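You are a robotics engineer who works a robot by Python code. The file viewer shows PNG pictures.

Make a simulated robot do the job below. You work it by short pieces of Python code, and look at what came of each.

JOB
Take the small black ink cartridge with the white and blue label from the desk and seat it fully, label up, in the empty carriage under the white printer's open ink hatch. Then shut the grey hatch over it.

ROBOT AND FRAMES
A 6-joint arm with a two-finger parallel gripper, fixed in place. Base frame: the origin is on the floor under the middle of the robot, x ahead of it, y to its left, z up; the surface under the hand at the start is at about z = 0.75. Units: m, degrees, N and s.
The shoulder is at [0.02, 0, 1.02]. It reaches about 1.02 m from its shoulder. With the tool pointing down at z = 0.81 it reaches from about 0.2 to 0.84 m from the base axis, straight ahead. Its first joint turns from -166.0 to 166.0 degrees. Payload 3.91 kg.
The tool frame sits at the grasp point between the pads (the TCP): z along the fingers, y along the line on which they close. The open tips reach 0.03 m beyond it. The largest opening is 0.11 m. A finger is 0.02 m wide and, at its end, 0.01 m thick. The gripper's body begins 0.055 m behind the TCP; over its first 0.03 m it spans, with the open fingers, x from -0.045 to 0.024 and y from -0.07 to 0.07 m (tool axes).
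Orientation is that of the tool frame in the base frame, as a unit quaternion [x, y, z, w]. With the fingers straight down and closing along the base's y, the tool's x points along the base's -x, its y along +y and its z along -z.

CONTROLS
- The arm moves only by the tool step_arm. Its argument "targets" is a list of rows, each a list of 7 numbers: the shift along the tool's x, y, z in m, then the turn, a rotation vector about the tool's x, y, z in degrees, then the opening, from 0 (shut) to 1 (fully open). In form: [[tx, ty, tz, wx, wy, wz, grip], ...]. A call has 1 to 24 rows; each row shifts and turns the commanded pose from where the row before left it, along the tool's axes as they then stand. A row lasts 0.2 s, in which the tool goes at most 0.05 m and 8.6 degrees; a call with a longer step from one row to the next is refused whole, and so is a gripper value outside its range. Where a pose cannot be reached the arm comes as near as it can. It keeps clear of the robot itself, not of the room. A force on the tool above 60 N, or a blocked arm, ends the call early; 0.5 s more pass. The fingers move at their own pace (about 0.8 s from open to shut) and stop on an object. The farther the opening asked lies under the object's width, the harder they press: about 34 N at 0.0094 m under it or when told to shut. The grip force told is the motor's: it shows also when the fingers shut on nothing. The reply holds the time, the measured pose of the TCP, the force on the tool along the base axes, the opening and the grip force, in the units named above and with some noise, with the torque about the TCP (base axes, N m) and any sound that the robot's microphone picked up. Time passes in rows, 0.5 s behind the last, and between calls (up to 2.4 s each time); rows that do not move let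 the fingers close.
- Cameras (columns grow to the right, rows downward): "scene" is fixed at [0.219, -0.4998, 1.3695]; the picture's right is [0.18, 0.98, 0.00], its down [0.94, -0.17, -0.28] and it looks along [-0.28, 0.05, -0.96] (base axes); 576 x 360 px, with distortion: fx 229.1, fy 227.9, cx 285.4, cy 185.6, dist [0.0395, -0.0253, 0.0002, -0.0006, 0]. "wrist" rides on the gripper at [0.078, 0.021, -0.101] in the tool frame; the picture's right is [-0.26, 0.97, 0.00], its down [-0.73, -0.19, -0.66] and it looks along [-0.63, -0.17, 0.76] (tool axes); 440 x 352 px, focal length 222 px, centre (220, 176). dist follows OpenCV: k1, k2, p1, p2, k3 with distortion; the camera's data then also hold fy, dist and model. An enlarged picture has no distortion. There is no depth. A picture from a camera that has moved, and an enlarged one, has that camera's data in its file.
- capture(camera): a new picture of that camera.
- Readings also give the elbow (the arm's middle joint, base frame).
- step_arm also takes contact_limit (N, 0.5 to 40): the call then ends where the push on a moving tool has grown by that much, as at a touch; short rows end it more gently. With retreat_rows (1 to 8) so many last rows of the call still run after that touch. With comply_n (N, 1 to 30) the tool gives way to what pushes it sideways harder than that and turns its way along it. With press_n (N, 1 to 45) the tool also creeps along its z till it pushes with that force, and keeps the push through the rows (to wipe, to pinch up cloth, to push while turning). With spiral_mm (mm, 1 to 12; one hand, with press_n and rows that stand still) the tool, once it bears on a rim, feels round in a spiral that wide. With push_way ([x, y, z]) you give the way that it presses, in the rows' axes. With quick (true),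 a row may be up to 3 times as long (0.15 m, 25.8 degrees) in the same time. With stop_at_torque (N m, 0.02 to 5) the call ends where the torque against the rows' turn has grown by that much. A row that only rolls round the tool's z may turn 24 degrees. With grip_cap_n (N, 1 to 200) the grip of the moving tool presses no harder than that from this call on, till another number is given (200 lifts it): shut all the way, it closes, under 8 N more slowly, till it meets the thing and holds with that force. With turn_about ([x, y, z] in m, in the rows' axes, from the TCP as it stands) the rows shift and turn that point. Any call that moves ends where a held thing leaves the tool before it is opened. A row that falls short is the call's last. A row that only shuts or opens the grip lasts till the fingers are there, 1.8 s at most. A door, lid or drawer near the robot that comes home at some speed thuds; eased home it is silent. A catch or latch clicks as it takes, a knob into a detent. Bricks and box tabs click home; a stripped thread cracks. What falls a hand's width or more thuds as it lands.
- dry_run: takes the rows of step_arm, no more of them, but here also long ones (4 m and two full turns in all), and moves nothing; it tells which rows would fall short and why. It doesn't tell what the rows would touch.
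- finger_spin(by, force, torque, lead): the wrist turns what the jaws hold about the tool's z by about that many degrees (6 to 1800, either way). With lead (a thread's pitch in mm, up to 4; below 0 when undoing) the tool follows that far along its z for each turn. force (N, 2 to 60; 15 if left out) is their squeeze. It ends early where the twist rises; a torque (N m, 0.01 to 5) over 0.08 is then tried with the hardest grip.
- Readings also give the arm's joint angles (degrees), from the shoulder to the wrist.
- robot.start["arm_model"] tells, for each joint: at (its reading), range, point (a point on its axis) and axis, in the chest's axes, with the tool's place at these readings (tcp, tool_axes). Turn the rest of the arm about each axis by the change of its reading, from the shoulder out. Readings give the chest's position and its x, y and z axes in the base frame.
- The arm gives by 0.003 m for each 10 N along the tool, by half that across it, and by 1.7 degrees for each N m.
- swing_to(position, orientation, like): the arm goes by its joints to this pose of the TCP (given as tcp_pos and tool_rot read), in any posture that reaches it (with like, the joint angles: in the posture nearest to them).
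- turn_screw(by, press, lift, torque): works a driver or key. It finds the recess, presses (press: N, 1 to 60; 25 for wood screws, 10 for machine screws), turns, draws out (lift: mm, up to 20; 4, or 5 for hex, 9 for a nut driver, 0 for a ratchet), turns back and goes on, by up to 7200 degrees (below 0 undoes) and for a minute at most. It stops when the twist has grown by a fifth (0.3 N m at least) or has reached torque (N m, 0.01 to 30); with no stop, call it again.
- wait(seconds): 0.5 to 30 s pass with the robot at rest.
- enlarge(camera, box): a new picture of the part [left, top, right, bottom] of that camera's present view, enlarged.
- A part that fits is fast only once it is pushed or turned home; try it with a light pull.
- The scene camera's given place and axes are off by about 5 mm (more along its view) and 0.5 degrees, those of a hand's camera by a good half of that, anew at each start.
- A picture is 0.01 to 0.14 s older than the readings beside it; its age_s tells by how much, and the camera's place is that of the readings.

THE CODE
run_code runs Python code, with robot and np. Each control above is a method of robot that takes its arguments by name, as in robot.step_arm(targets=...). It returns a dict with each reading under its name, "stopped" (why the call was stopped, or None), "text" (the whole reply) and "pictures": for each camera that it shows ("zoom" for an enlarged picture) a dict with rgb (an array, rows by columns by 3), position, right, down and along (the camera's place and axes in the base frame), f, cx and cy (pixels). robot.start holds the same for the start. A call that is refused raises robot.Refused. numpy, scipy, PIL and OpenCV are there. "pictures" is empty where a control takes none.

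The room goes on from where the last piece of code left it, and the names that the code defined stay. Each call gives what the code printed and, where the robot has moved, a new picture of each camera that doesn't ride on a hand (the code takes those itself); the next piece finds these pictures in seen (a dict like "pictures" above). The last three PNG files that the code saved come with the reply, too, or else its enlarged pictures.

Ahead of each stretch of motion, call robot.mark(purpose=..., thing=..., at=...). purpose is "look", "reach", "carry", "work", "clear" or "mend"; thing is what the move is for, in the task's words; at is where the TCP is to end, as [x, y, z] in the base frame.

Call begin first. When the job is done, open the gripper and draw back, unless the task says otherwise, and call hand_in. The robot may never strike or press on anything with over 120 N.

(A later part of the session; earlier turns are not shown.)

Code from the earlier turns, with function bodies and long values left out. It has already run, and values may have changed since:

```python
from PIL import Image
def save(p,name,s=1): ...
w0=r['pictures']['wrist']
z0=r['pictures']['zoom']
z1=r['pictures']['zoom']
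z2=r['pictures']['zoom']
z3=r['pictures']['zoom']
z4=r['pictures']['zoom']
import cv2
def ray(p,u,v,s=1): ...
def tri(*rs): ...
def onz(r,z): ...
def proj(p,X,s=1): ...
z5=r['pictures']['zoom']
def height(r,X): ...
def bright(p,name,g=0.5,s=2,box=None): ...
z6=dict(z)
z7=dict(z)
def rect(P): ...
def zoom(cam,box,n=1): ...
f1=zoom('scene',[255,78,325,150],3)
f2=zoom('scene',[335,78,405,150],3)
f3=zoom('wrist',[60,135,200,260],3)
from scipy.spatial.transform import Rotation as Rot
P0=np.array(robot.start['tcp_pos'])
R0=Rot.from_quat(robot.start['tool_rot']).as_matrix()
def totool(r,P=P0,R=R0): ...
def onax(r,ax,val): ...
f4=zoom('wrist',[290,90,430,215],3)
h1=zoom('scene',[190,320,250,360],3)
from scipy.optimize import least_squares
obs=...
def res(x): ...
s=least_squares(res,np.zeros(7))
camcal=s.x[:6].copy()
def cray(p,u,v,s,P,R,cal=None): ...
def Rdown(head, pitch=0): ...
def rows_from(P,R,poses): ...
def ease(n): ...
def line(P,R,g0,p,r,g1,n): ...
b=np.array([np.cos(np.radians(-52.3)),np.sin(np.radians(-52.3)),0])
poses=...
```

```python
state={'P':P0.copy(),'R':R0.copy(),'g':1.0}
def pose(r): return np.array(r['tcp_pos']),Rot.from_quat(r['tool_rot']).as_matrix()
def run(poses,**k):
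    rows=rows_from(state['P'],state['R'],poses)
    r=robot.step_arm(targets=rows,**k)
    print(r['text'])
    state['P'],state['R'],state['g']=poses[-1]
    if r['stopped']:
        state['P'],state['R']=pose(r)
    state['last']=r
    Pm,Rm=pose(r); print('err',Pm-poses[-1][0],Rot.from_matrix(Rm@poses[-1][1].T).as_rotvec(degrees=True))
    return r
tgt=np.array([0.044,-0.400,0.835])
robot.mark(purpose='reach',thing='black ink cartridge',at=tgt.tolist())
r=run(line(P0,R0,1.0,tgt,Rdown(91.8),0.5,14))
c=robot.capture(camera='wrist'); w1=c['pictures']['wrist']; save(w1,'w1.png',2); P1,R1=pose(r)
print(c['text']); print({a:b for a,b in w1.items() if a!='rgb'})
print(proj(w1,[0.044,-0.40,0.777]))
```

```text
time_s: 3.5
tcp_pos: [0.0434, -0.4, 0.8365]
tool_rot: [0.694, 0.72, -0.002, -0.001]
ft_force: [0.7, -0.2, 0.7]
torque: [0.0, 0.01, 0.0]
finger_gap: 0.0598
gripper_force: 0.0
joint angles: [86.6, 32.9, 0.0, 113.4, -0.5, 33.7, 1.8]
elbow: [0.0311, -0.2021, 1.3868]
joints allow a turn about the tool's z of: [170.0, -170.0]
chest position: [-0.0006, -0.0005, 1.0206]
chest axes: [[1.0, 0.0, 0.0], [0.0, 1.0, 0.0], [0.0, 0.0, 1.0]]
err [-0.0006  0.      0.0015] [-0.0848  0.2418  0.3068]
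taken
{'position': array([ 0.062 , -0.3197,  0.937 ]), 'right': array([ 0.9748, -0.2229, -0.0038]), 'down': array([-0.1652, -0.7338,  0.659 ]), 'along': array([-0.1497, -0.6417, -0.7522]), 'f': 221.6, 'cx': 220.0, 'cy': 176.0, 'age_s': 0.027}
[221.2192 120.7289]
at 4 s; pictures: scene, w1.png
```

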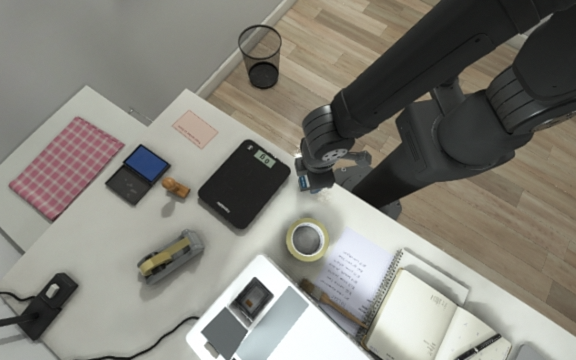

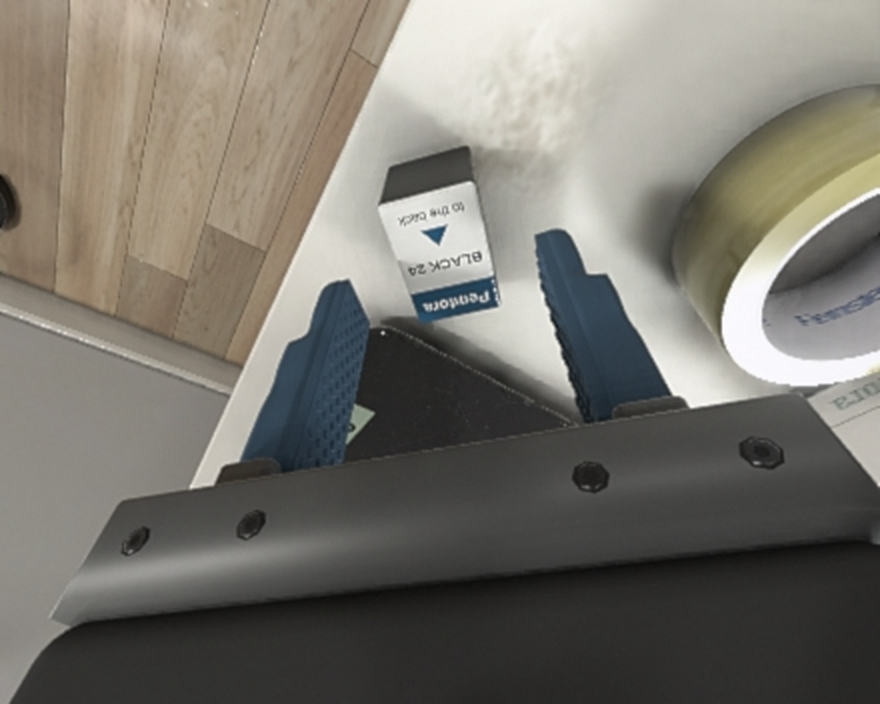

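```python
c=robot.enlarge(camera='wrist',box=[160,65,290,170]); print(c.keys()); 
z8=zoom('wrist',[160,65,290,170],4); save(z8,'z8.png',3); print({a:b for a,b in z8.items() if a!='rgb'})
```

```text
dict_keys(['stopped', 'text', '3.35 times; it has an f, cx and cy of its own', 'pictures'])
{'position': array([ 0.062 , -0.3197,  0.937 ]), 'right': array([ 0.9748, -0.2229, -0.0038]), 'down': array([-0.1652, -0.7338,  0.659 ]), 'along': array([-0.1497, -0.6417, -0.7522]), 'f': 742.8, 'cx': 203.2, 'cy': 372.1, 'age_s': 0.027}
at 4 s; pictures: z8.png
```

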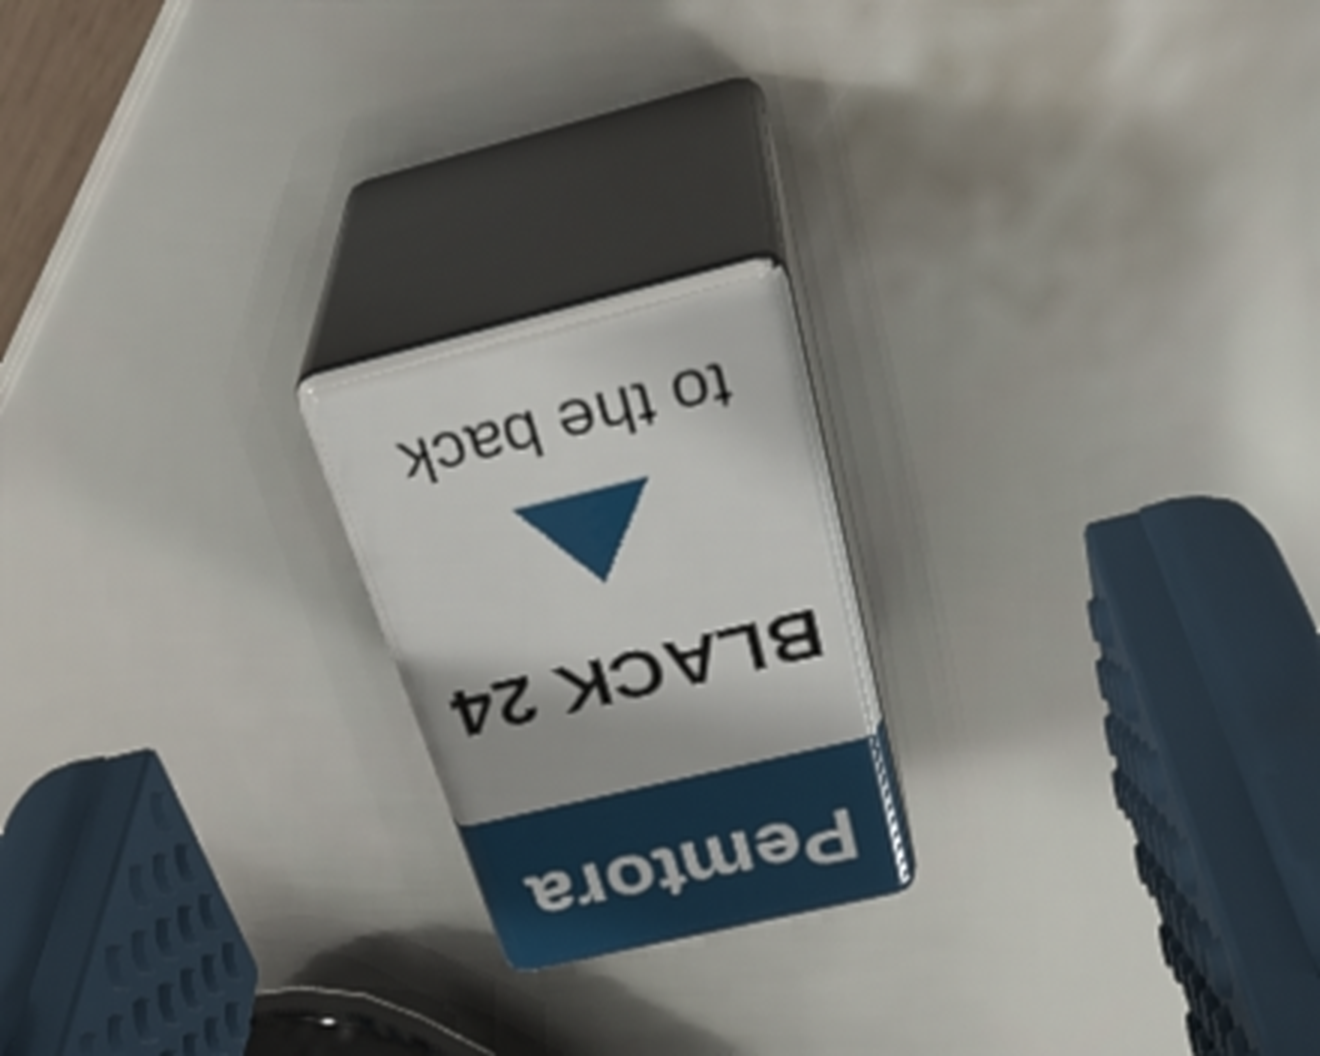

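```python
r=robot.wait(seconds=0.5); print(r['text']); P1,R1=pose(r)
z9=zoom('wrist',[160,65,290,170],4); save(z9,'z9.png',3); print({a:b for a,b in z9.items() if a!='rgb'})
g0=cv2.cvtColor(z8['rgb'],cv2.COLOR_RGB2GRAY); g1=cv2.cvtColor(z9['rgb'],cv2.COLOR_RGB2GRAY)
print(cv2.phaseCorrelate(g0[20:330,90:320].astype(np.float32),g1[20:330,90:320].astype(np.float32)))
```

```text
time_s: 4.1
tcp_pos: [0.0434, -0.4, 0.8365]
tool_rot: [0.694, 0.72, -0.002, -0.001]
ft_force: [0.8, -0.4, 0.2]
mean force: [0.2, -0.31, 0.04]
torque: [-0.01, 0.0, 0.0]
finger_gap: 0.055
gripper_force: 0.0
joint angles: [86.6, 32.9, 0.0, 113.4, -0.5, 33.7, 1.7]
elbow: [0.0311, -0.2021, 1.3868]
chest position: [-0.0006, -0.0005, 1.0206]
chest axes: [[1.0, 0.0, 0.0], [0.0, 1.0, 0.0], [0.0, 0.0, 1.0]]
{'position': array([ 0.0619, -0.3197,  0.9369]), 'right': array([ 0.9749, -0.2226, -0.0038]), 'down': array([-0.165 , -0.7338,  0.6591]), 'along': array([-0.1494, -0.6419, -0.7521]), 'f': 742.8, 'cx': 203.2, 'cy': 372.1, 'age_s': 0.037}
((0.014500708997260858, 0.02776069607818954), 1.0033594775696595)
at 4 s; pictures: scene, z9.png
```

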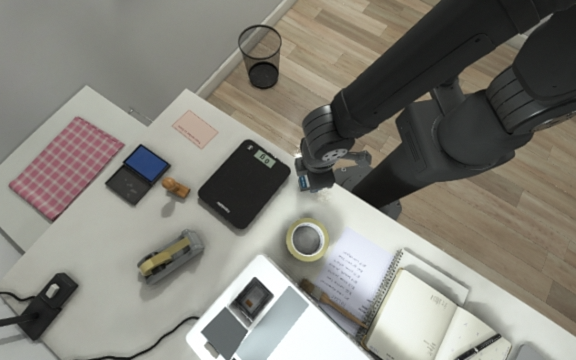

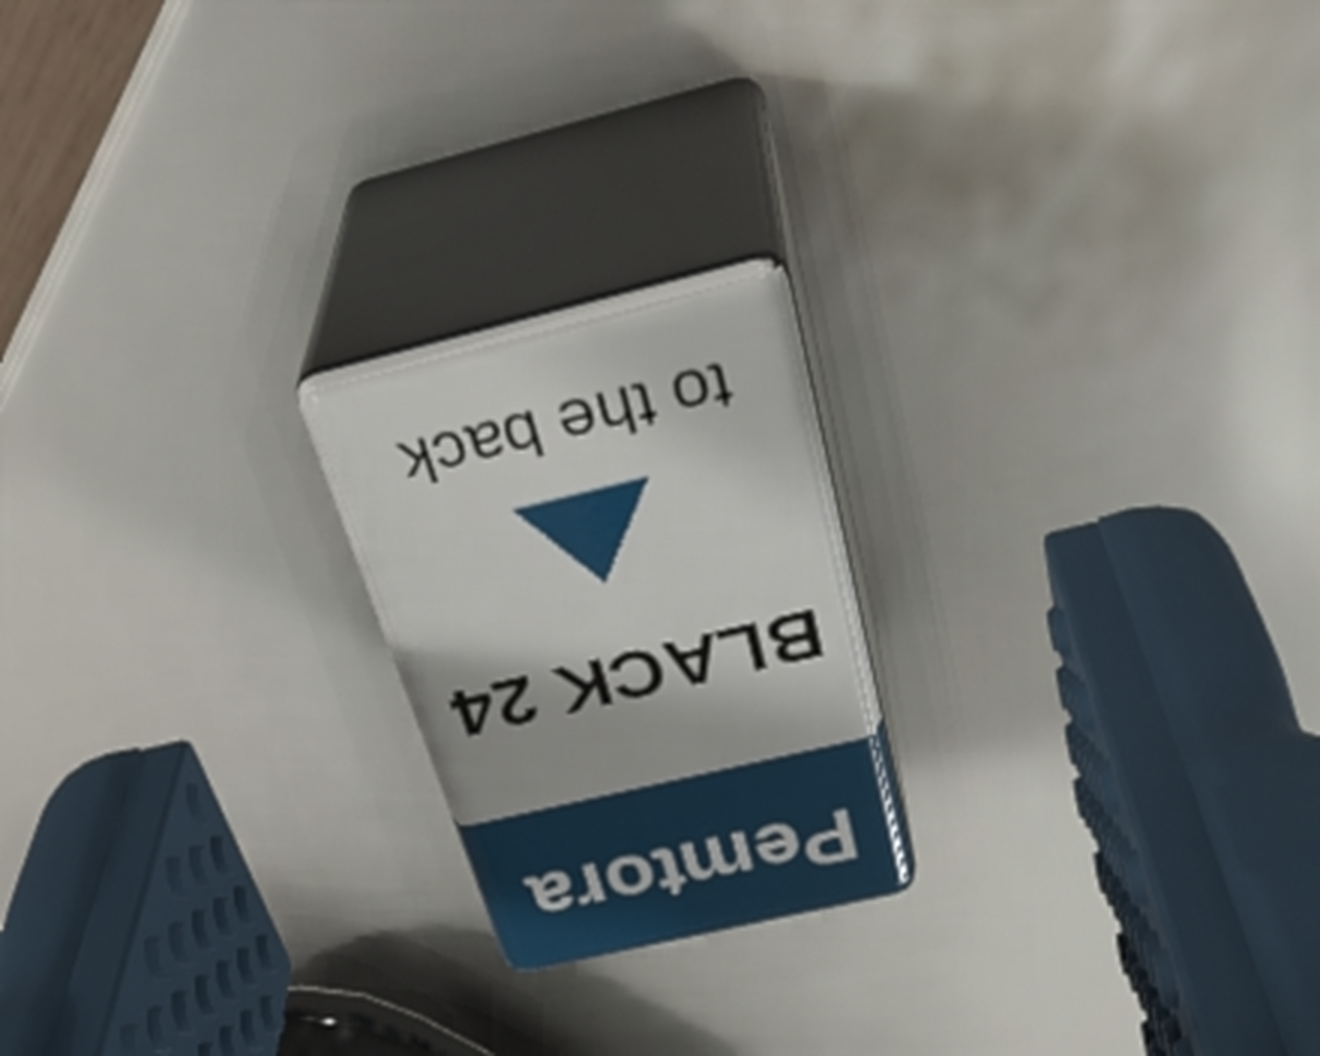

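```python
def camR(p): return np.c_[p['right'],p['down'],p['along']]
# nominal camera in tool
Rct=R0.T@camR(w0); pct=R0.T@(w0['position']-P0)
Rct2=R1.T@camR(z9); pct2=R1.T@(z9['position']-P1)
print(pct,pct2); 
Rct=Rot.from_matrix([Rct,Rct2]).mean().as_matrix(); pct=(pct+pct2)/2
def toolpose(p):
    R=Rot.from_matrix(camR(p)@Rct.T).as_matrix(); return p['position']-R@pct,R
def is_scene(p): return abs(p['position'][2]-1.3695)<1e-3 and abs(p['position'][0]-0.219)<1e-3
def calray(p,u,v,s,x=None):
    x=CAL if x is None else x
    if is_scene(p):
        o,d=ray(p,u,v,s); return o+x[6:9],Rot.from_rotvec(x[9:12]).apply(d)
    P,R=toolpose(p); return cray(p,u,v,s,P,R,x[:6])
FO=[(f3,(499,70),2,(0.01,-0.055,0.03)),(f3,(572,187),2,(-0.01,-0.055,0.03)),(f4,(154,98),2,(0.01,0.055,0.03)),(f4,(155,255),2,(-0.01,0.055,0.03)),
    (z9,(188,739),3,(0.01,-0.0275,0.03)),(z9,(292,968),3,(-0.01,-0.0275,0.03)),(z9,(1044,537),3,(0.01,0.0275,0.03)),
    (f1,(538,652),2,(-0.01,-0.055,0.03)),(f2,(466,532),2,(-0.01,0.055,0.03))]
PT={'tip':[(z1,(610,320),2),(z5,(482,386),2),(z9,(605,583),3)],
    't2':[(z1,(644,286),2),(z5,(529,324),2),(z9,(512,510),3)],
    't3':[(z1,(658,340),2),(z5,(547,412),2),(z9,(649,476),3)],
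    'o1':[(z6,(752,519),3),(z7,(619,281),3)],'o2':[(z6,(848,618),3),(z7,(759,354),3)],'o3':[(z6,(790,687),3),(z7,(710,411),3)],'o4':[(z6,(694,587),3),(z7,(568,339),3)],
    'H1':[(z3,(577,172),2),(z4,(260,351),2)],'H2':[(z3,(815,426),2),(z4,(482,452),2)],'T1':[(z3,(322,433),2),(z4,(124,673),2)],
    'glass':[(z2,(975,193),2),(z4,(752,203),2)]}
def bundle():
    global CAL,XP
    names=list(PT); X0=np.array([tri(*[ray(p,*uv,s) for p,uv,s in PT[n]])[0] for n in names])
    def res(x):
        out=[]
        for p,uv,s,X in FO:
            P,R=(P0,R0) if is_scene(p) else toolpose(p)
            X=np.array(X); X[1]+=np.sign(X[1])*x[12]; X[2]+=x[13]; X[0]*=1+x[14]
            o,d=calray(p,*uv,s,x); out+=list(np.cross(P+R@X-o,d)/(0.0005 if is_scene(p) else 0.0002))
        for i,n in enumerate(names):
            X=x[15+3*i:18+3*i]
            for p,uv,s in PT[n]:
                o,d=calray(p,*uv,s,x); out+=list(np.cross(X-o,d)/(0.0002+0.0004*np.linalg.norm(X-o)))
        return np.r_[out,x[:3]/0.003,x[3:6]/0.005,x[6:9]/0.006,x[9:12]/0.009,x[12]/0.001,x[13]/0.001,x[14]/0.05]
    s=least_squares(res,np.r_[np.zeros(15),X0.ravel()],x_scale=0.001)
    CAL=s.x[:15]; XP={n:s.x[15+3*i:18+3*i] for i,n in enumerate(names)}
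    sd=np.sqrt(np.diag(np.linalg.inv(s.jac.T@s.jac)))
    print('cost',s.cost,'cal',CAL,'sd',sd[:15])
    for i,n in enumerate(names): print(n,XP[n],sd[15+3*i:18+3*i])
bundle()
zt=np.mean([XP[n][2] for n in ('tip','t2','t3')])
cs=[onz(calray(z9,*a,3),zt-0.0005) for a in [(512,975),(295,380),(786,252),(917,888)]]; rect(cs)
print(height(calray(z9,352,184,3),cs[1]),height(calray(z9,757,74,3),cs[2]))
```

```text
[ 0.076   0.0213 -0.1014] [ 0.0794  0.021  -0.1006]
cost 6.752419045540033 cal [-0.0006 -0.002   0.0027  0.004   0.0047 -0.0014 -0.0049 -0.0011  0.0004
  0.0059  0.0004  0.0046  0.0009 -0.0003 -0.0249] sd [0.0006 0.0005 0.0011 0.0026 0.0021 0.002  0.0018 0.0014 0.0022 0.0037
 0.0023 0.0022 0.0002 0.0009 0.01  ]
tip [ 0.0414 -0.3942  0.7884] [0.0003 0.0007 0.0018]
t2 [ 0.0364 -0.3873  0.7884] [0.0003 0.0007 0.0019]
t3 [ 0.0462 -0.387   0.7882] [0.0003 0.0007 0.0019]
o1 [ 0.2975 -0.5989  0.7904] [0.0015 0.0019 0.0025]
o2 [ 0.31   -0.5892  0.7905] [0.0015 0.0018 0.0025]
o3 [ 0.3161 -0.5969  0.7905] [0.0016 0.0019 0.0025]
o4 [ 0.3035 -0.6066  0.7904] [0.0015 0.0019 0.0025]
H1 [ 0.296  -0.6391  0.8378] [0.0015 0.002  0.0022]
H2 [ 0.3495 -0.5981  0.8368] [0.0018 0.0018 0.0024]
T1 [ 0.3151 -0.6635  0.9192] [0.0018 0.002  0.0019]
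glass [ 0.2814 -0.5007  0.8338] [0.0013 0.0012 0.0022]
   [ 0.026  -0.4274  0.7878] 0.0522 91.9
   [ 0.0242 -0.3752  0.7878] 0.0339 2.1
   [ 0.0581 -0.374   0.7878] 0.0519 -88.2
   [ 0.0597 -0.4259  0.7878] 0.0338 -177.4
  centre [ 0.042  -0.4006  0.7878]
[ 0.0243 -0.3753  0.7488] [ 0.0578 -0.374   0.7495]
at 4 s; pictures: none, as the robot has not moved
```

```python
print(Rot.from_matrix((R0.T@camR(w0)).T@(R1.T@camR(z9))).as_rotvec(degrees=True))
Pc,Rc=toolpose(z9); print(Pc,P1, toolpose(w0)[0],P0)
cc=np.mean(cs,0); ct=Rc.T@(cc-Pc); print('cartridge top centre in tool',ct)
for q in cs: print(Rc.T@(q-Pc))
```

```text
[-0.291   0.0147  0.0184]
[ 0.0432 -0.3985  0.8363] [ 0.0434 -0.4     0.8365] [ 0.0506 -0.4141  1.0891] [ 0.0491 -0.4143  1.0889]
cartridge top centre in tool [-0.0019 -0.001   0.0485]
[-0.028  -0.018   0.0487]
[ 0.0242 -0.0178  0.0485]
[0.0241 0.0161 0.0483]
[-0.0277  0.0158  0.0485]
at 4 s; pictures: none, as the robot has not moved
```

```python
tgt=state['P']+state['R']@np.array([-0.0019,-0.001,0.033]); Rg=state['R'].copy()
robot.mark(purpose='reach',thing='black ink cartridge',at=tgt.tolist())
ps=line(state['P'],state['R'],0.5,tgt,Rg,0.42,4)+[(tgt,Rg,0.42),(tgt,Rg,0.22),(tgt,Rg,0.22),(tgt,Rg,0.22)]
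r=run(ps)
z10=zoom('wrist',[160,90,290,195],4); save(z10,'z10.png',3); P2,R2=pose(r); print(toolpose(z10)[0]-P2)
```

```text
time_s: 6.5
tcp_pos: [0.0425, -0.4027, 0.8018]
tool_rot: [0.694, 0.72, -0.001, -0.001]
ft_force: [0.0, 0.0, 0.4]
mean force: [-0.07, -0.01, -0.08]
torque: [0.02, -0.01, 0.01]
finger_gap: 0.0329
gripper_force: 30.3
joint angles: [86.7, 37.8, 0.0, 113.0, -0.5, 29.2, 1.7]
elbow: [0.0346, -0.2309, 1.3692]
joints allow a turn about the tool's z of: [170.0, -170.0]
chest position: [-0.0006, -0.0005, 1.0206]
chest axes: [[1.0, 0.0, 0.0], [0.0, 1.0, 0.0], [0.0, 0.0, 1.0]]
err [-0.0006 -0.0008 -0.0002] [-0.0025  0.162   0.3068]
[0.0009 0.0015 0.0005]
at 7 s; pictures: scene, z10.png
```

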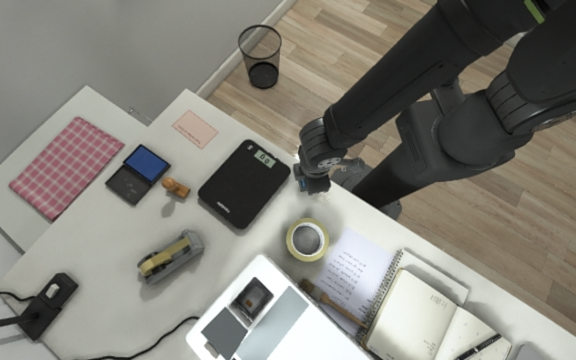

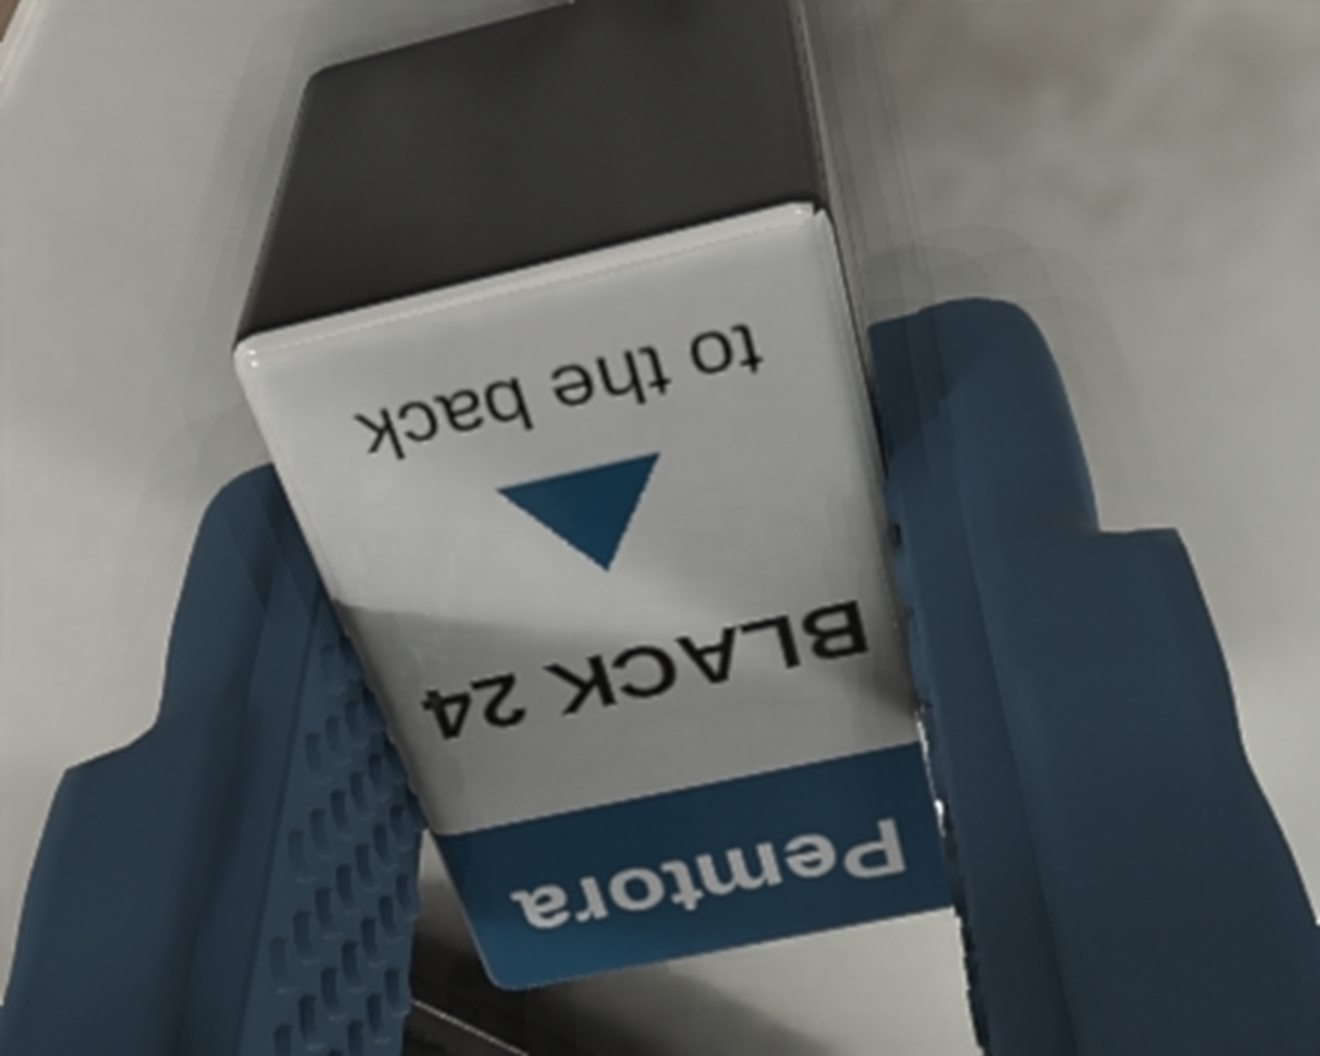

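```python
Pc,Rc=toolpose(z10)
T=[tri(calray(z10,*a,3),calray(z5,*b_,2)) for a,b_ in [((608,572),(482,386)),((496,490),(529,324)),((661,452),(547,412))]]; print(T)
cs2=[onz(calray(z10,*a,3),zt-0.0005) for a in [(494,995),(229,342),(826,194)]]
for q in cs2: print(Rc.T@(q-Pc))
zr=XP['o1'][2]+0.0145
rect([onz(calray(z6,*a,3),zr) for a in [(912,203),(1135,425),(797,832),(568,595)]])
for a in [(185,490),(445,452),(250,310),(545,260)]:
    print([onax(totool(calray(f2,*a,2)),0,x) for x in (-0.045,-0.055,-0.065)])
for a in [(195,140),(490,90)]:
    print([onax(totool(calray(f2,*a,2)),0,x) for x in (-0.025,-0.035)])
```

```text
[(array([ 0.0421, -0.3946,  0.7884]), [0.0007, 0.0007]), (array([ 0.0371, -0.3876,  0.7885]), [0.0007, 0.0007]), (array([ 0.0469, -0.3874,  0.7884]), [0.0007, 0.0007])]
[-0.0262 -0.0174  0.0145]
[ 0.0258 -0.0171  0.0146]
[0.0259 0.0167 0.0144]
   [ 0.2652 -0.5735  0.8049] 0.0358 38.0
   [ 0.2935 -0.5514  0.8049] 0.0563 -51.7
   [ 0.3283 -0.5957  0.8049] 0.0366 -141.9
   [ 0.2995 -0.6182  0.8049] 0.0564 127.5
  centre [ 0.2966 -0.5847  0.8049]
[array([-0.045 , -0.0146, -0.061 ]), array([-0.055 , -0.0206, -0.0792]), array([-0.065 , -0.0267, -0.0974])]
[array([-0.045 ,  0.0148, -0.0604]), array([-0.055 ,  0.0063, -0.0786]), array([-0.065 , -0.0021, -0.0969])]
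[array([-0.045 , -0.0147, -0.0933]), array([-0.055 , -0.0207, -0.1089]), array([-0.065 , -0.0268, -0.1244])]
[array([-0.045 ,  0.014 , -0.0941]), array([-0.055 ,  0.0056, -0.1096]), array([-0.065 , -0.0028, -0.1251])]
[array([-0.025 , -0.0152, -0.0928]), array([-0.035 , -0.0203, -0.1061])]
[array([-0.025 ,  0.0143, -0.0937]), array([-0.035 ,  0.0071, -0.107 ])]
at 7 s; pictures: none, as the robot has not moved
```

```python
HEAD=128.0
b=-np.array([np.cos(np.radians(HEAD)),np.sin(np.radians(HEAD)),0]); side=np.cross([0,0,1.],b)
W=np.array([0.2966,-0.5847,0.0])
def bez(pts,R0_,R1_,g0,g1,n,rs=(0,1),gs=(0,1)):
    from math import comb
    pts=np.array(pts); m=len(pts)-1
    tt=np.linspace(0,1,400); B=np.array([sum(comb(m,i)*t**i*(1-t)**(m-i)*pts[i] for i in range(m+1)) for t in tt])
    L=np.r_[0,np.cumsum(np.linalg.norm(np.diff(B,axis=0),axis=1))]; L/=L[-1]
    w=Rot.from_matrix(R0_.T@R1_).as_rotvec(); out=[]
    for s in ease(n):
        p=np.array([np.interp(s,L,B[:,k]) for k in range(3)])
        a=np.clip((s-rs[0])/(rs[1]-rs[0]),0,1); gg=np.clip((s-gs[0])/(gs[1]-gs[0]),0,1)
        out.append((p,R0_@Rot.from_rotvec(w*a).as_matrix(),g0+(g1-g0)*gg))
    return out
tgt=W-0.02*b+[0,0,0.935]
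Ps=state['P']
ps=bez([Ps,Ps+[0,0,0.14],tgt-0.10*b+[-0.05,0,0.04],tgt],state['R'],Rdown(HEAD),0.22,0.22,18,rs=(0.1,1))
for p in ps[::2]: print(p[0])
robot.mark(purpose='carry',thing='black ink cartridge',at=tgt.tolist())
r=run(ps); P3,R3=pose(r)
w3=robot.capture(camera='wrist')['pictures']['wrist']; save(w3,'w3.png',2); print(toolpose(w3)[0]-P3)
z11=zoom('wrist',[150,50,300,170],4); bright(z11,'z11.png',0.6,3)
```

```text
[ 0.0434 -0.4022  0.8142]
[ 0.0482 -0.4054  0.8469]
[ 0.0635 -0.4159  0.885 ]
[ 0.0926 -0.4358  0.9183]
[ 0.1314 -0.4625  0.9399]
[ 0.1733 -0.4914  0.9495]
[ 0.2134 -0.5193  0.9502]
[ 0.2481 -0.5435  0.9453]
[ 0.2747 -0.5622  0.9382]
time_s: 10.6
tcp_pos: [0.2829, -0.5681, 0.9353]
tool_rot: [0.438, 0.899, 0.0, 0.0]
ft_force: [0.1, 0.0, -0.4]
torque: [0.02, 0.01, 0.01]
finger_gap: 0.0329
gripper_force: 30.6
joint angles: [65.1, 45.3, 0.0, 69.8, -0.1, 65.0, -13.2]
elbow: [0.139, -0.2521, 1.3375]
joints allow a turn about the tool's z of: [180.0, -160.0]
chest position: [-0.0005, -0.0006, 1.0206]
chest axes: [[1.0, 0.0, -0.0001], [0.0, 1.0, 0.0001], [0.0001, -0.0001, 1.0]]
err [-0.0014  0.0008  0.0003] [0.     0.     0.0486]
[ 0.0007  0.0005 -0.0004]
at 11 s; pictures: scene, w3.png, z11.png
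```

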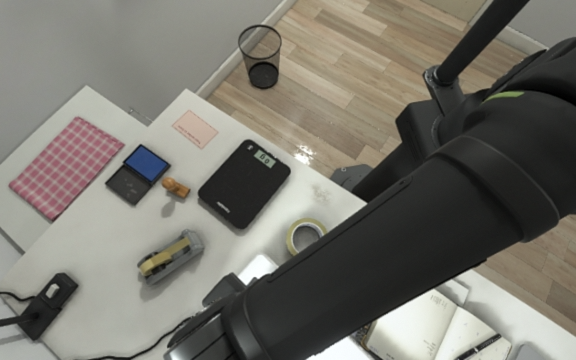

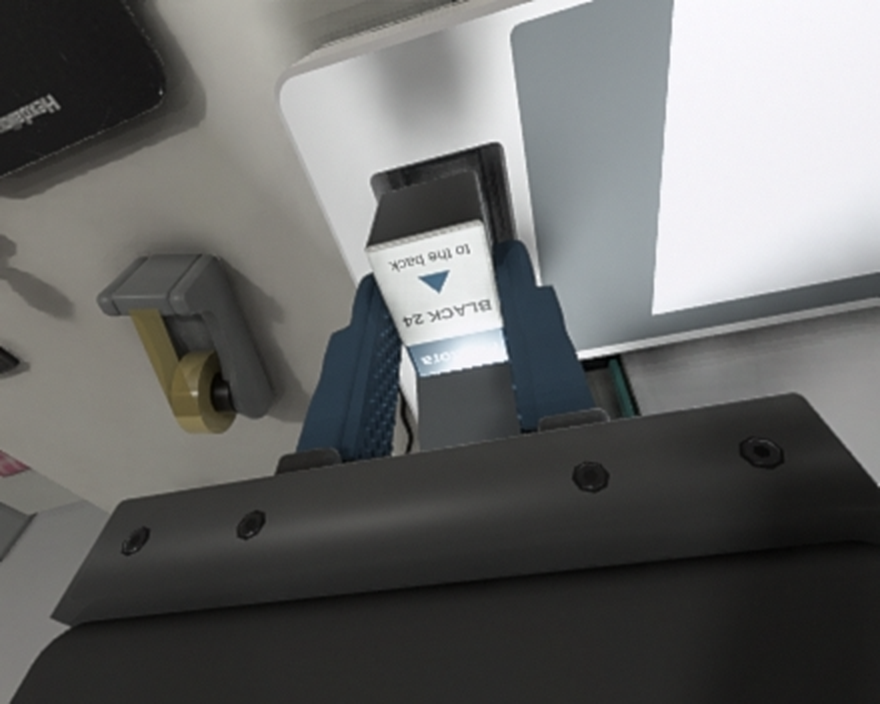

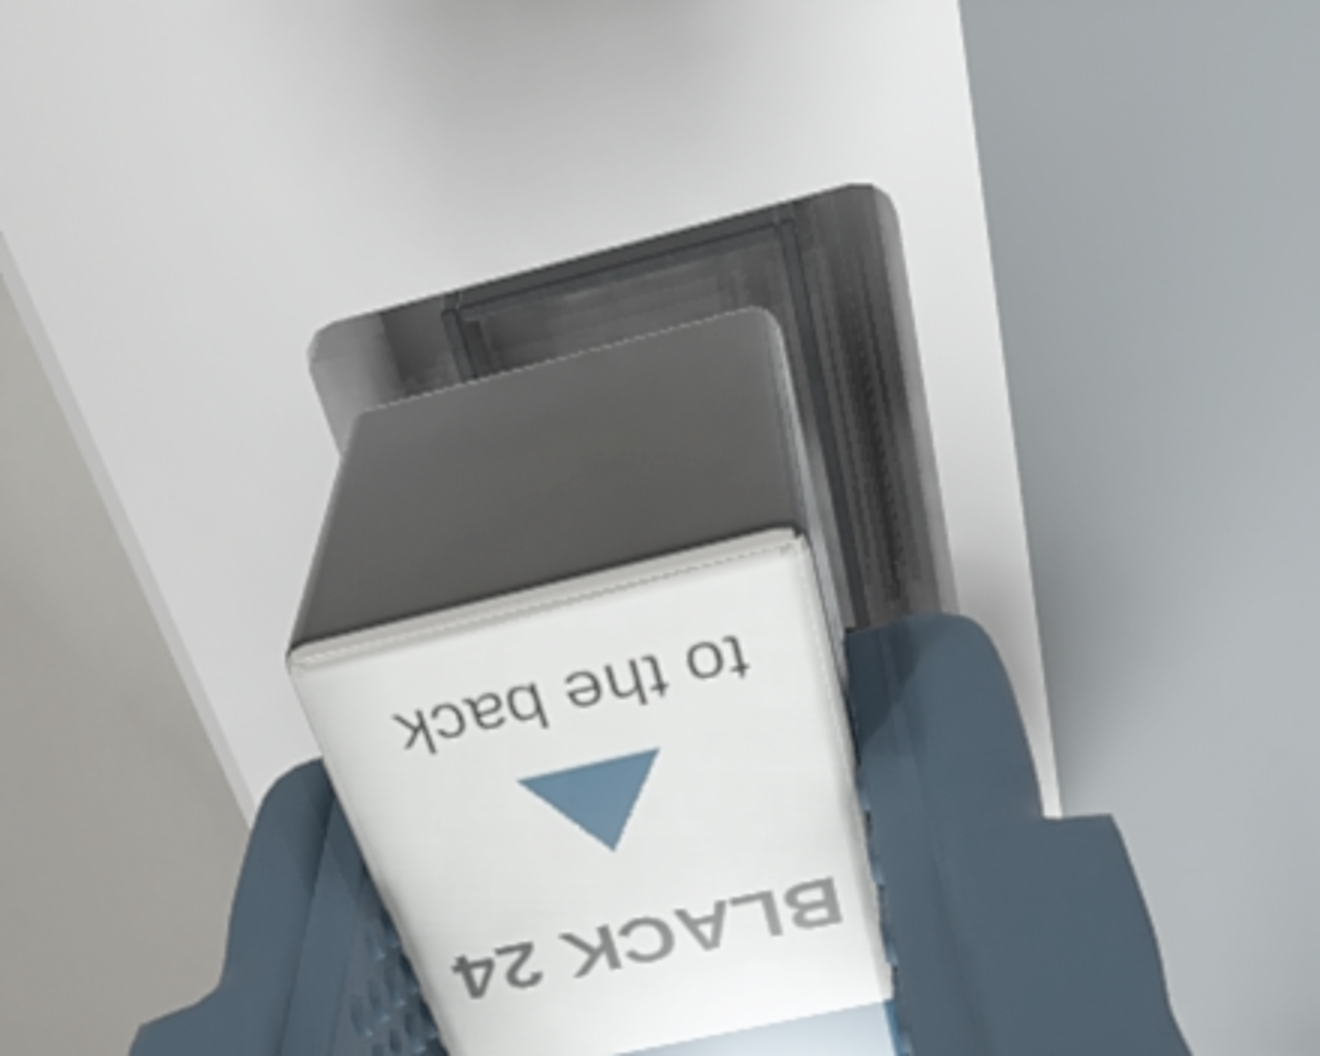

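```python
z12=zoom('wrist',[180,58,260,122],8); 
a=np.clip(z12['rgb']*2.2,0,255).astype(np.uint8); Image.fromarray(a).resize((440*3,352*3),Image.BICUBIC).save('z12.png')
z13=zoom('wrist',[230,0,350,170],4); save(z13,'z13.png',3)
save(z0,'z0.png',2)
```

```text
at 11 s; pictures: z12.png, z13.png, z0.png
```

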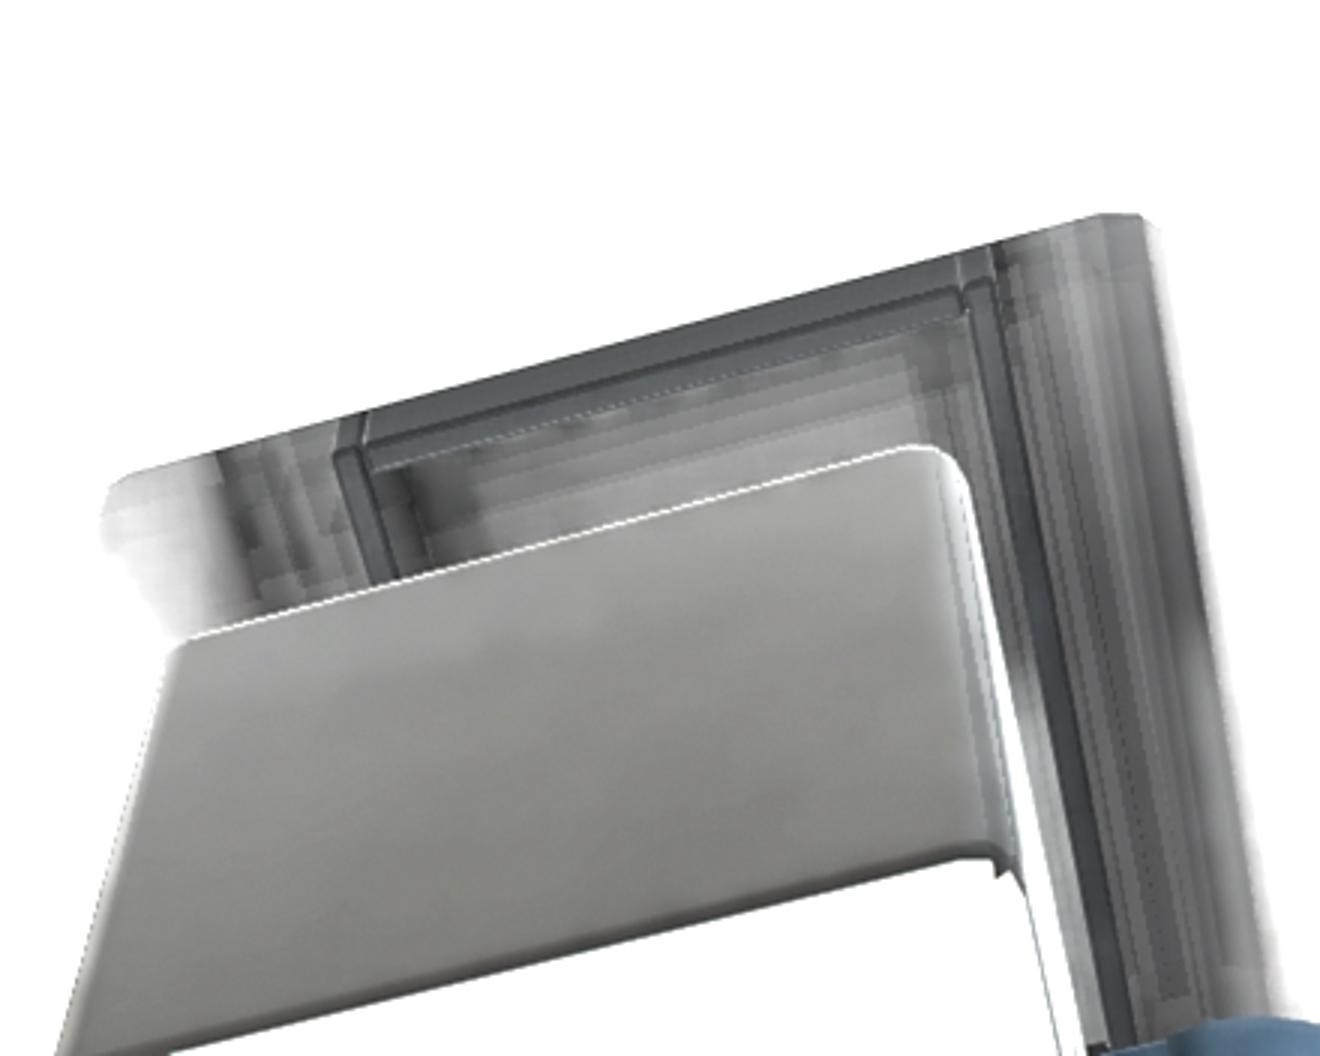

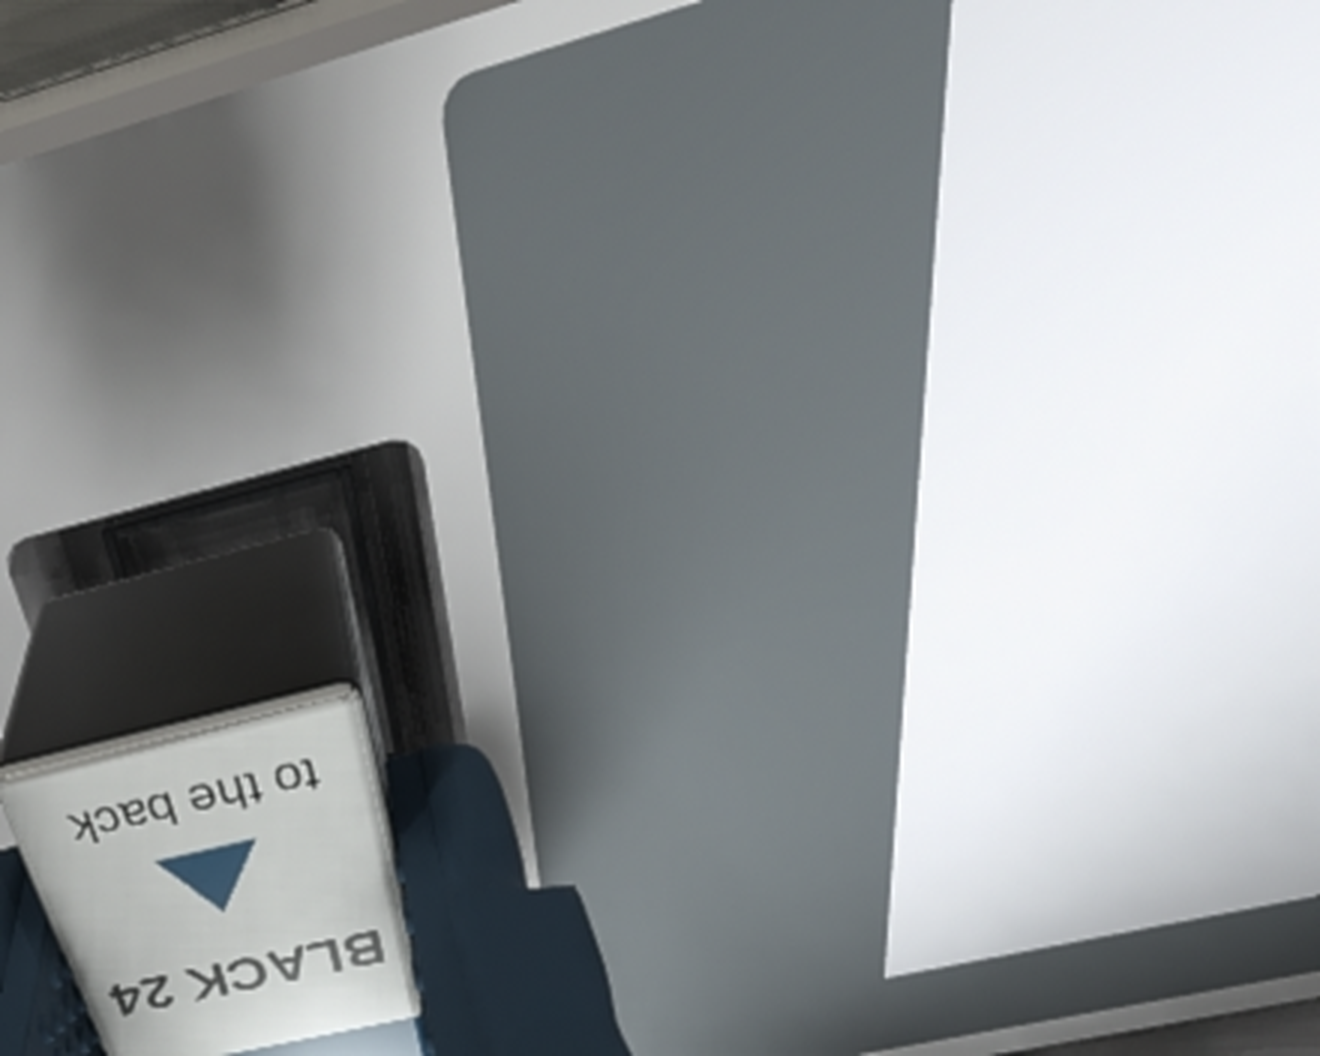

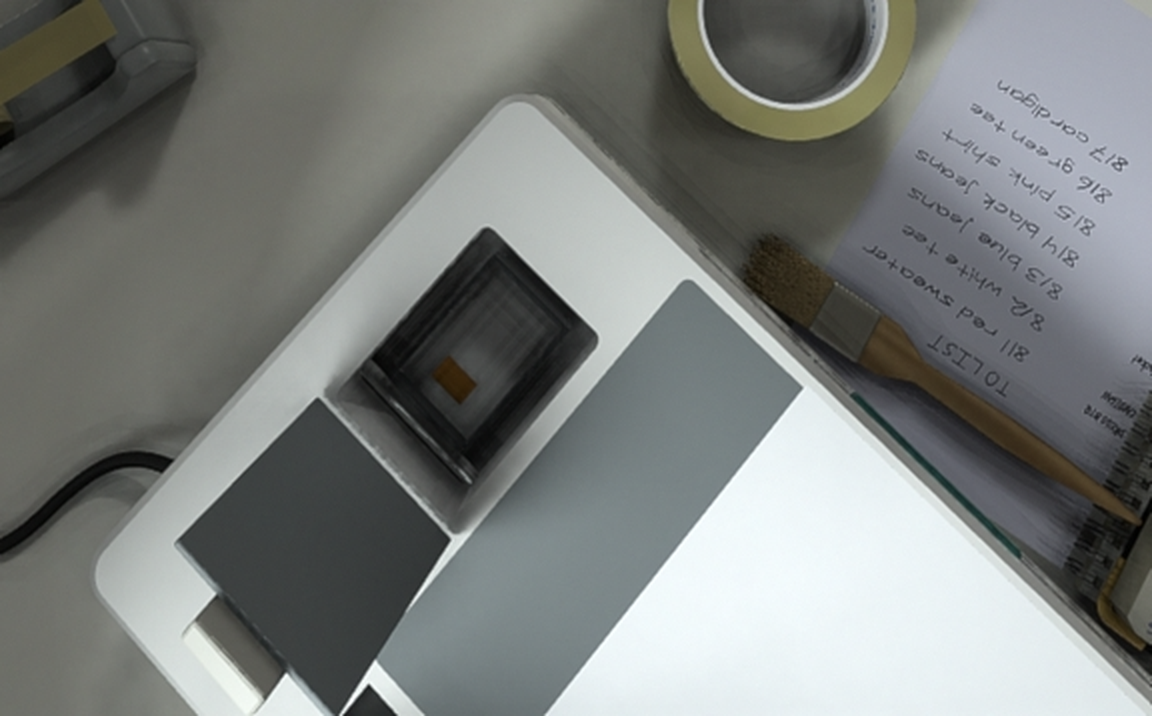

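```python
PT['ro1']=[(z12,(333,450),3),(z6,(905,183),3)]
PT['ro2']=[(z12,(993,277),3),(z6,(1155,435),3)]
PT['ri1']=[(z12,(373,470),3),(z6,(912,207),3)]
PT['ri2']=[(z12,(967,315),3),(z6,(1130,425),3)]
PT['paper']=[(z13,(886,977),3),(z4,(616,573),2)]
PT['glass'].append((z13,(455,85),3))
PT['A']=[(z11,(314,335),3),(z2,(595,95),2),(z4,(435,166),2)]
PT['B']=[(z11,(884,190),3),(z2,(806,308),2),(z4,(632,268),2)]
PT['rb2']=[(z6,(797,853),3),(z7,(752,610),3)]
PT['rbi1']=[(z6,(568,595),3),(z7,(408,437),3)]
bundle()
Pc,Rc=toolpose(z12)
for zr in (0.803,0.805,0.807):
    q=[Rc.T@(onz(calray(z12,*a,3),zr)-Pc) for a in [(373,470),(967,315),(1118,1040),(333,450),(993,277)]]; print(zr,np.array(q))
    rect([onz(calray(z6,*a,3),zr) for a in [(905,183),(1155,435),(797,853),(548,595)]])
# held cartridge
for zz in (0.0135,0.0145,0.0155):
    print(zz,[onax(totool(calray(z11,*a,3),Pc,Rc),2,zz) for a in [(283,652),(807,523)]])
for zz in (0.051,0.052,0.053):
    print(zz,[onax(totool(calray(z12,*a,3),Pc,Rc),2,zz) for a in [(172,643),(957,433)]])
```

```text
cost 10.782479105687306 cal [-0.0006 -0.0023  0.0029  0.0024  0.0035 -0.0021 -0.0058 -0.0013 -0.0011
  0.0079 -0.0001  0.0046  0.0008 -0.0004 -0.0261] sd [0.0005 0.0002 0.001  0.0014 0.0017 0.0011 0.0012 0.0013 0.0012 0.0027
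 0.0021 0.0012 0.0002 0.0009 0.0097]
tip [ 0.0416 -0.3937  0.7895] [0.0003 0.0005 0.0013]
t2 [ 0.0366 -0.3869  0.7895] [0.0003 0.0005 0.0014]
t3 [ 0.0463 -0.3866  0.7894] [0.0003 0.0005 0.0014]
o1 [ 0.2964 -0.5973  0.7923] [0.0006 0.0007 0.0018]
o2 [ 0.3088 -0.5877  0.7924] [0.0006 0.0007 0.0018]
o3 [ 0.3149 -0.5953  0.7923] [0.0007 0.0007 0.0019]
o4 [ 0.3024 -0.605   0.7923] [0.0006 0.0007 0.0018]
H1 [ 0.2949 -0.6374  0.8393] [0.0006 0.0008 0.0017]
H2 [ 0.3481 -0.5966  0.8385] [0.0007 0.0007 0.0018]
T1 [ 0.3138 -0.6617  0.9204] [0.0007 0.0008 0.0015]
glass [ 0.2804 -0.4996  0.8354] [0.0004 0.0004 0.0015]
ro1 [ 0.2616 -0.5722  0.8092] [0.0003 0.0009 0.003 ]
ro2 [ 0.2935 -0.5481  0.808 ] [0.0007 0.0009 0.004 ]
ri1 [ 0.264  -0.5715  0.8118] [0.0003 0.0009 0.003 ]
ri2 [ 0.2926 -0.5505  0.8087] [0.0007 0.0009 0.0039]
paper [ 0.4141 -0.5812  0.8341] [0.0022 0.0012 0.0029]
A [ 0.2493 -0.5703  0.8357] [0.0003 0.0005 0.0014]
B [ 0.2951 -0.536   0.8345] [0.0004 0.0004 0.0016]
rb2 [ 0.3293 -0.5945  0.8062] [0.0007 0.0007 0.0018]
rbi1 [ 0.2983 -0.6168  0.807 ] [0.0006 0.0007 0.0018]
0.803 [[ 0.0063 -0.0191  0.132 ]
 [ 0.0059  0.0181  0.1319]
 [-0.0431  0.0185  0.1318]
 [ 0.008  -0.0211  0.132 ]
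 [ 0.0076  0.0201  0.1319]]
   [ 0.2624 -0.5731  0.803 ] 0.0404 37.6
   [ 0.2944 -0.5484  0.803 ] 0.0586 -52.7
   [ 0.3299 -0.5951  0.803 ] 0.0398 -141.9
   [ 0.2986 -0.6196  0.803 ] 0.0589 127.9
  centre [ 0.2963 -0.584   0.803 ]
0.805 [[ 0.0069 -0.0188  0.13  ]
 [ 0.0065  0.0181  0.1299]
 [-0.042   0.0185  0.1298]
 [ 0.0086 -0.0208  0.13  ]
 [ 0.0082  0.0201  0.1299]]
   [ 0.2622 -0.5728  0.805 ] 0.0403 37.6
   [ 0.2941 -0.5483  0.805 ] 0.0584 -52.7
   [ 0.3295 -0.5947  0.805 ] 0.0397 -141.9
   [ 0.2983 -0.6192  0.805 ] 0.0587 127.9
  centre [ 0.296  -0.5838  0.805 ]
0.807 [[ 0.0075 -0.0184  0.128 ]
 [ 0.0071  0.0181  0.1279]
 [-0.041   0.0185  0.1278]
 [ 0.0092 -0.0204  0.128 ]
 [ 0.0088  0.02    0.1279]]
   [ 0.262  -0.5726  0.807 ] 0.0401 37.6
   [ 0.2938 -0.5481  0.807 ] 0.0582 -52.7
   [ 0.3291 -0.5944  0.807 ] 0.0395 -141.9
   [ 0.298  -0.6188  0.807 ] 0.0585 127.9
  centre [ 0.2957 -0.5835  0.807 ]
0.0135 [array([ 0.0262, -0.0168,  0.0135]), array([0.0262, 0.0168, 0.0135])]
0.0145 [array([ 0.0258, -0.0171,  0.0145]), array([0.0258, 0.0167, 0.0145])]
0.0155 [array([ 0.0253, -0.0174,  0.0155]), array([0.0253, 0.0167, 0.0155])]
0.051 [array([ 0.0267, -0.0159,  0.051 ]), array([0.0267, 0.0171, 0.051 ])]
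0.052 [array([ 0.0263, -0.0161,  0.052 ]), array([0.0263, 0.0171, 0.052 ])]
0.053 [array([ 0.026 , -0.0164,  0.053 ]), array([0.026 , 0.0171, 0.053 ])]
at 11 s; pictures: none, as the robot has not moved
```

```python
Wm=P3+R3@np.array([-0.020,-0.0002,0.0]); print(Wm)   # where the measured TCP should be
tgt=np.array([Wm[0],Wm[1],0.865]); Ps=state['P']
ps=bez([Ps,np.r_[tgt[:2],0.925],np.r_[tgt[:2],0.905],tgt],state['R'],Rdown(HEAD),0.22,0.22,8)
for p in ps: print(p[0])
robot.mark(purpose='carry',thing='black ink cartridge',at=tgt.tolist())
r=run(ps,contact_limit=5); P4,R4=pose(r)
z14=zoom('wrist',[165,50,275,138],8); print(toolpose(z14)[0]-P4)
bright(z14,'z14.png',0.45,3)
```

```text
[ 0.2951 -0.584   0.9353]
[ 0.2874 -0.5733  0.9314]
[ 0.2908 -0.5781  0.9246]
[ 0.2933 -0.5814  0.9146]
[ 0.2944 -0.5831  0.9031]
[ 0.2949 -0.5837  0.8913]
[ 0.295  -0.5839  0.8805]
[ 0.2951 -0.584   0.8714]
[ 0.2951 -0.584   0.865 ]
time_s: 14.0
tcp_pos: [0.2941, -0.5838, 0.8642]
tool_rot: [0.438, 0.899, 0.0, 0.0]
ft_force: [0.2, 0.6, -1.0]
torque: [0.03, 0.01, 0.0]
finger_gap: 0.0329
gripper_force: 30.2
joint angles: [64.8, 52.7, 0.0, 67.8, -0.1, 59.6, -12.8]
elbow: [0.1565, -0.2871, 1.2963]
joints allow a turn about the tool's z of: [180.0, -160.0]
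chest position: [-0.0006, -0.0005, 1.0206]
chest axes: [[1.0, 0.0, 0.0], [0.0, 1.0, 0.0], [0.0, 0.0, 1.0]]
err [-0.001   0.0002 -0.0008] [-0.     -0.      0.0486]
[0.0008 0.0013 0.0003]
at 14 s; pictures: scene, z14.png
```

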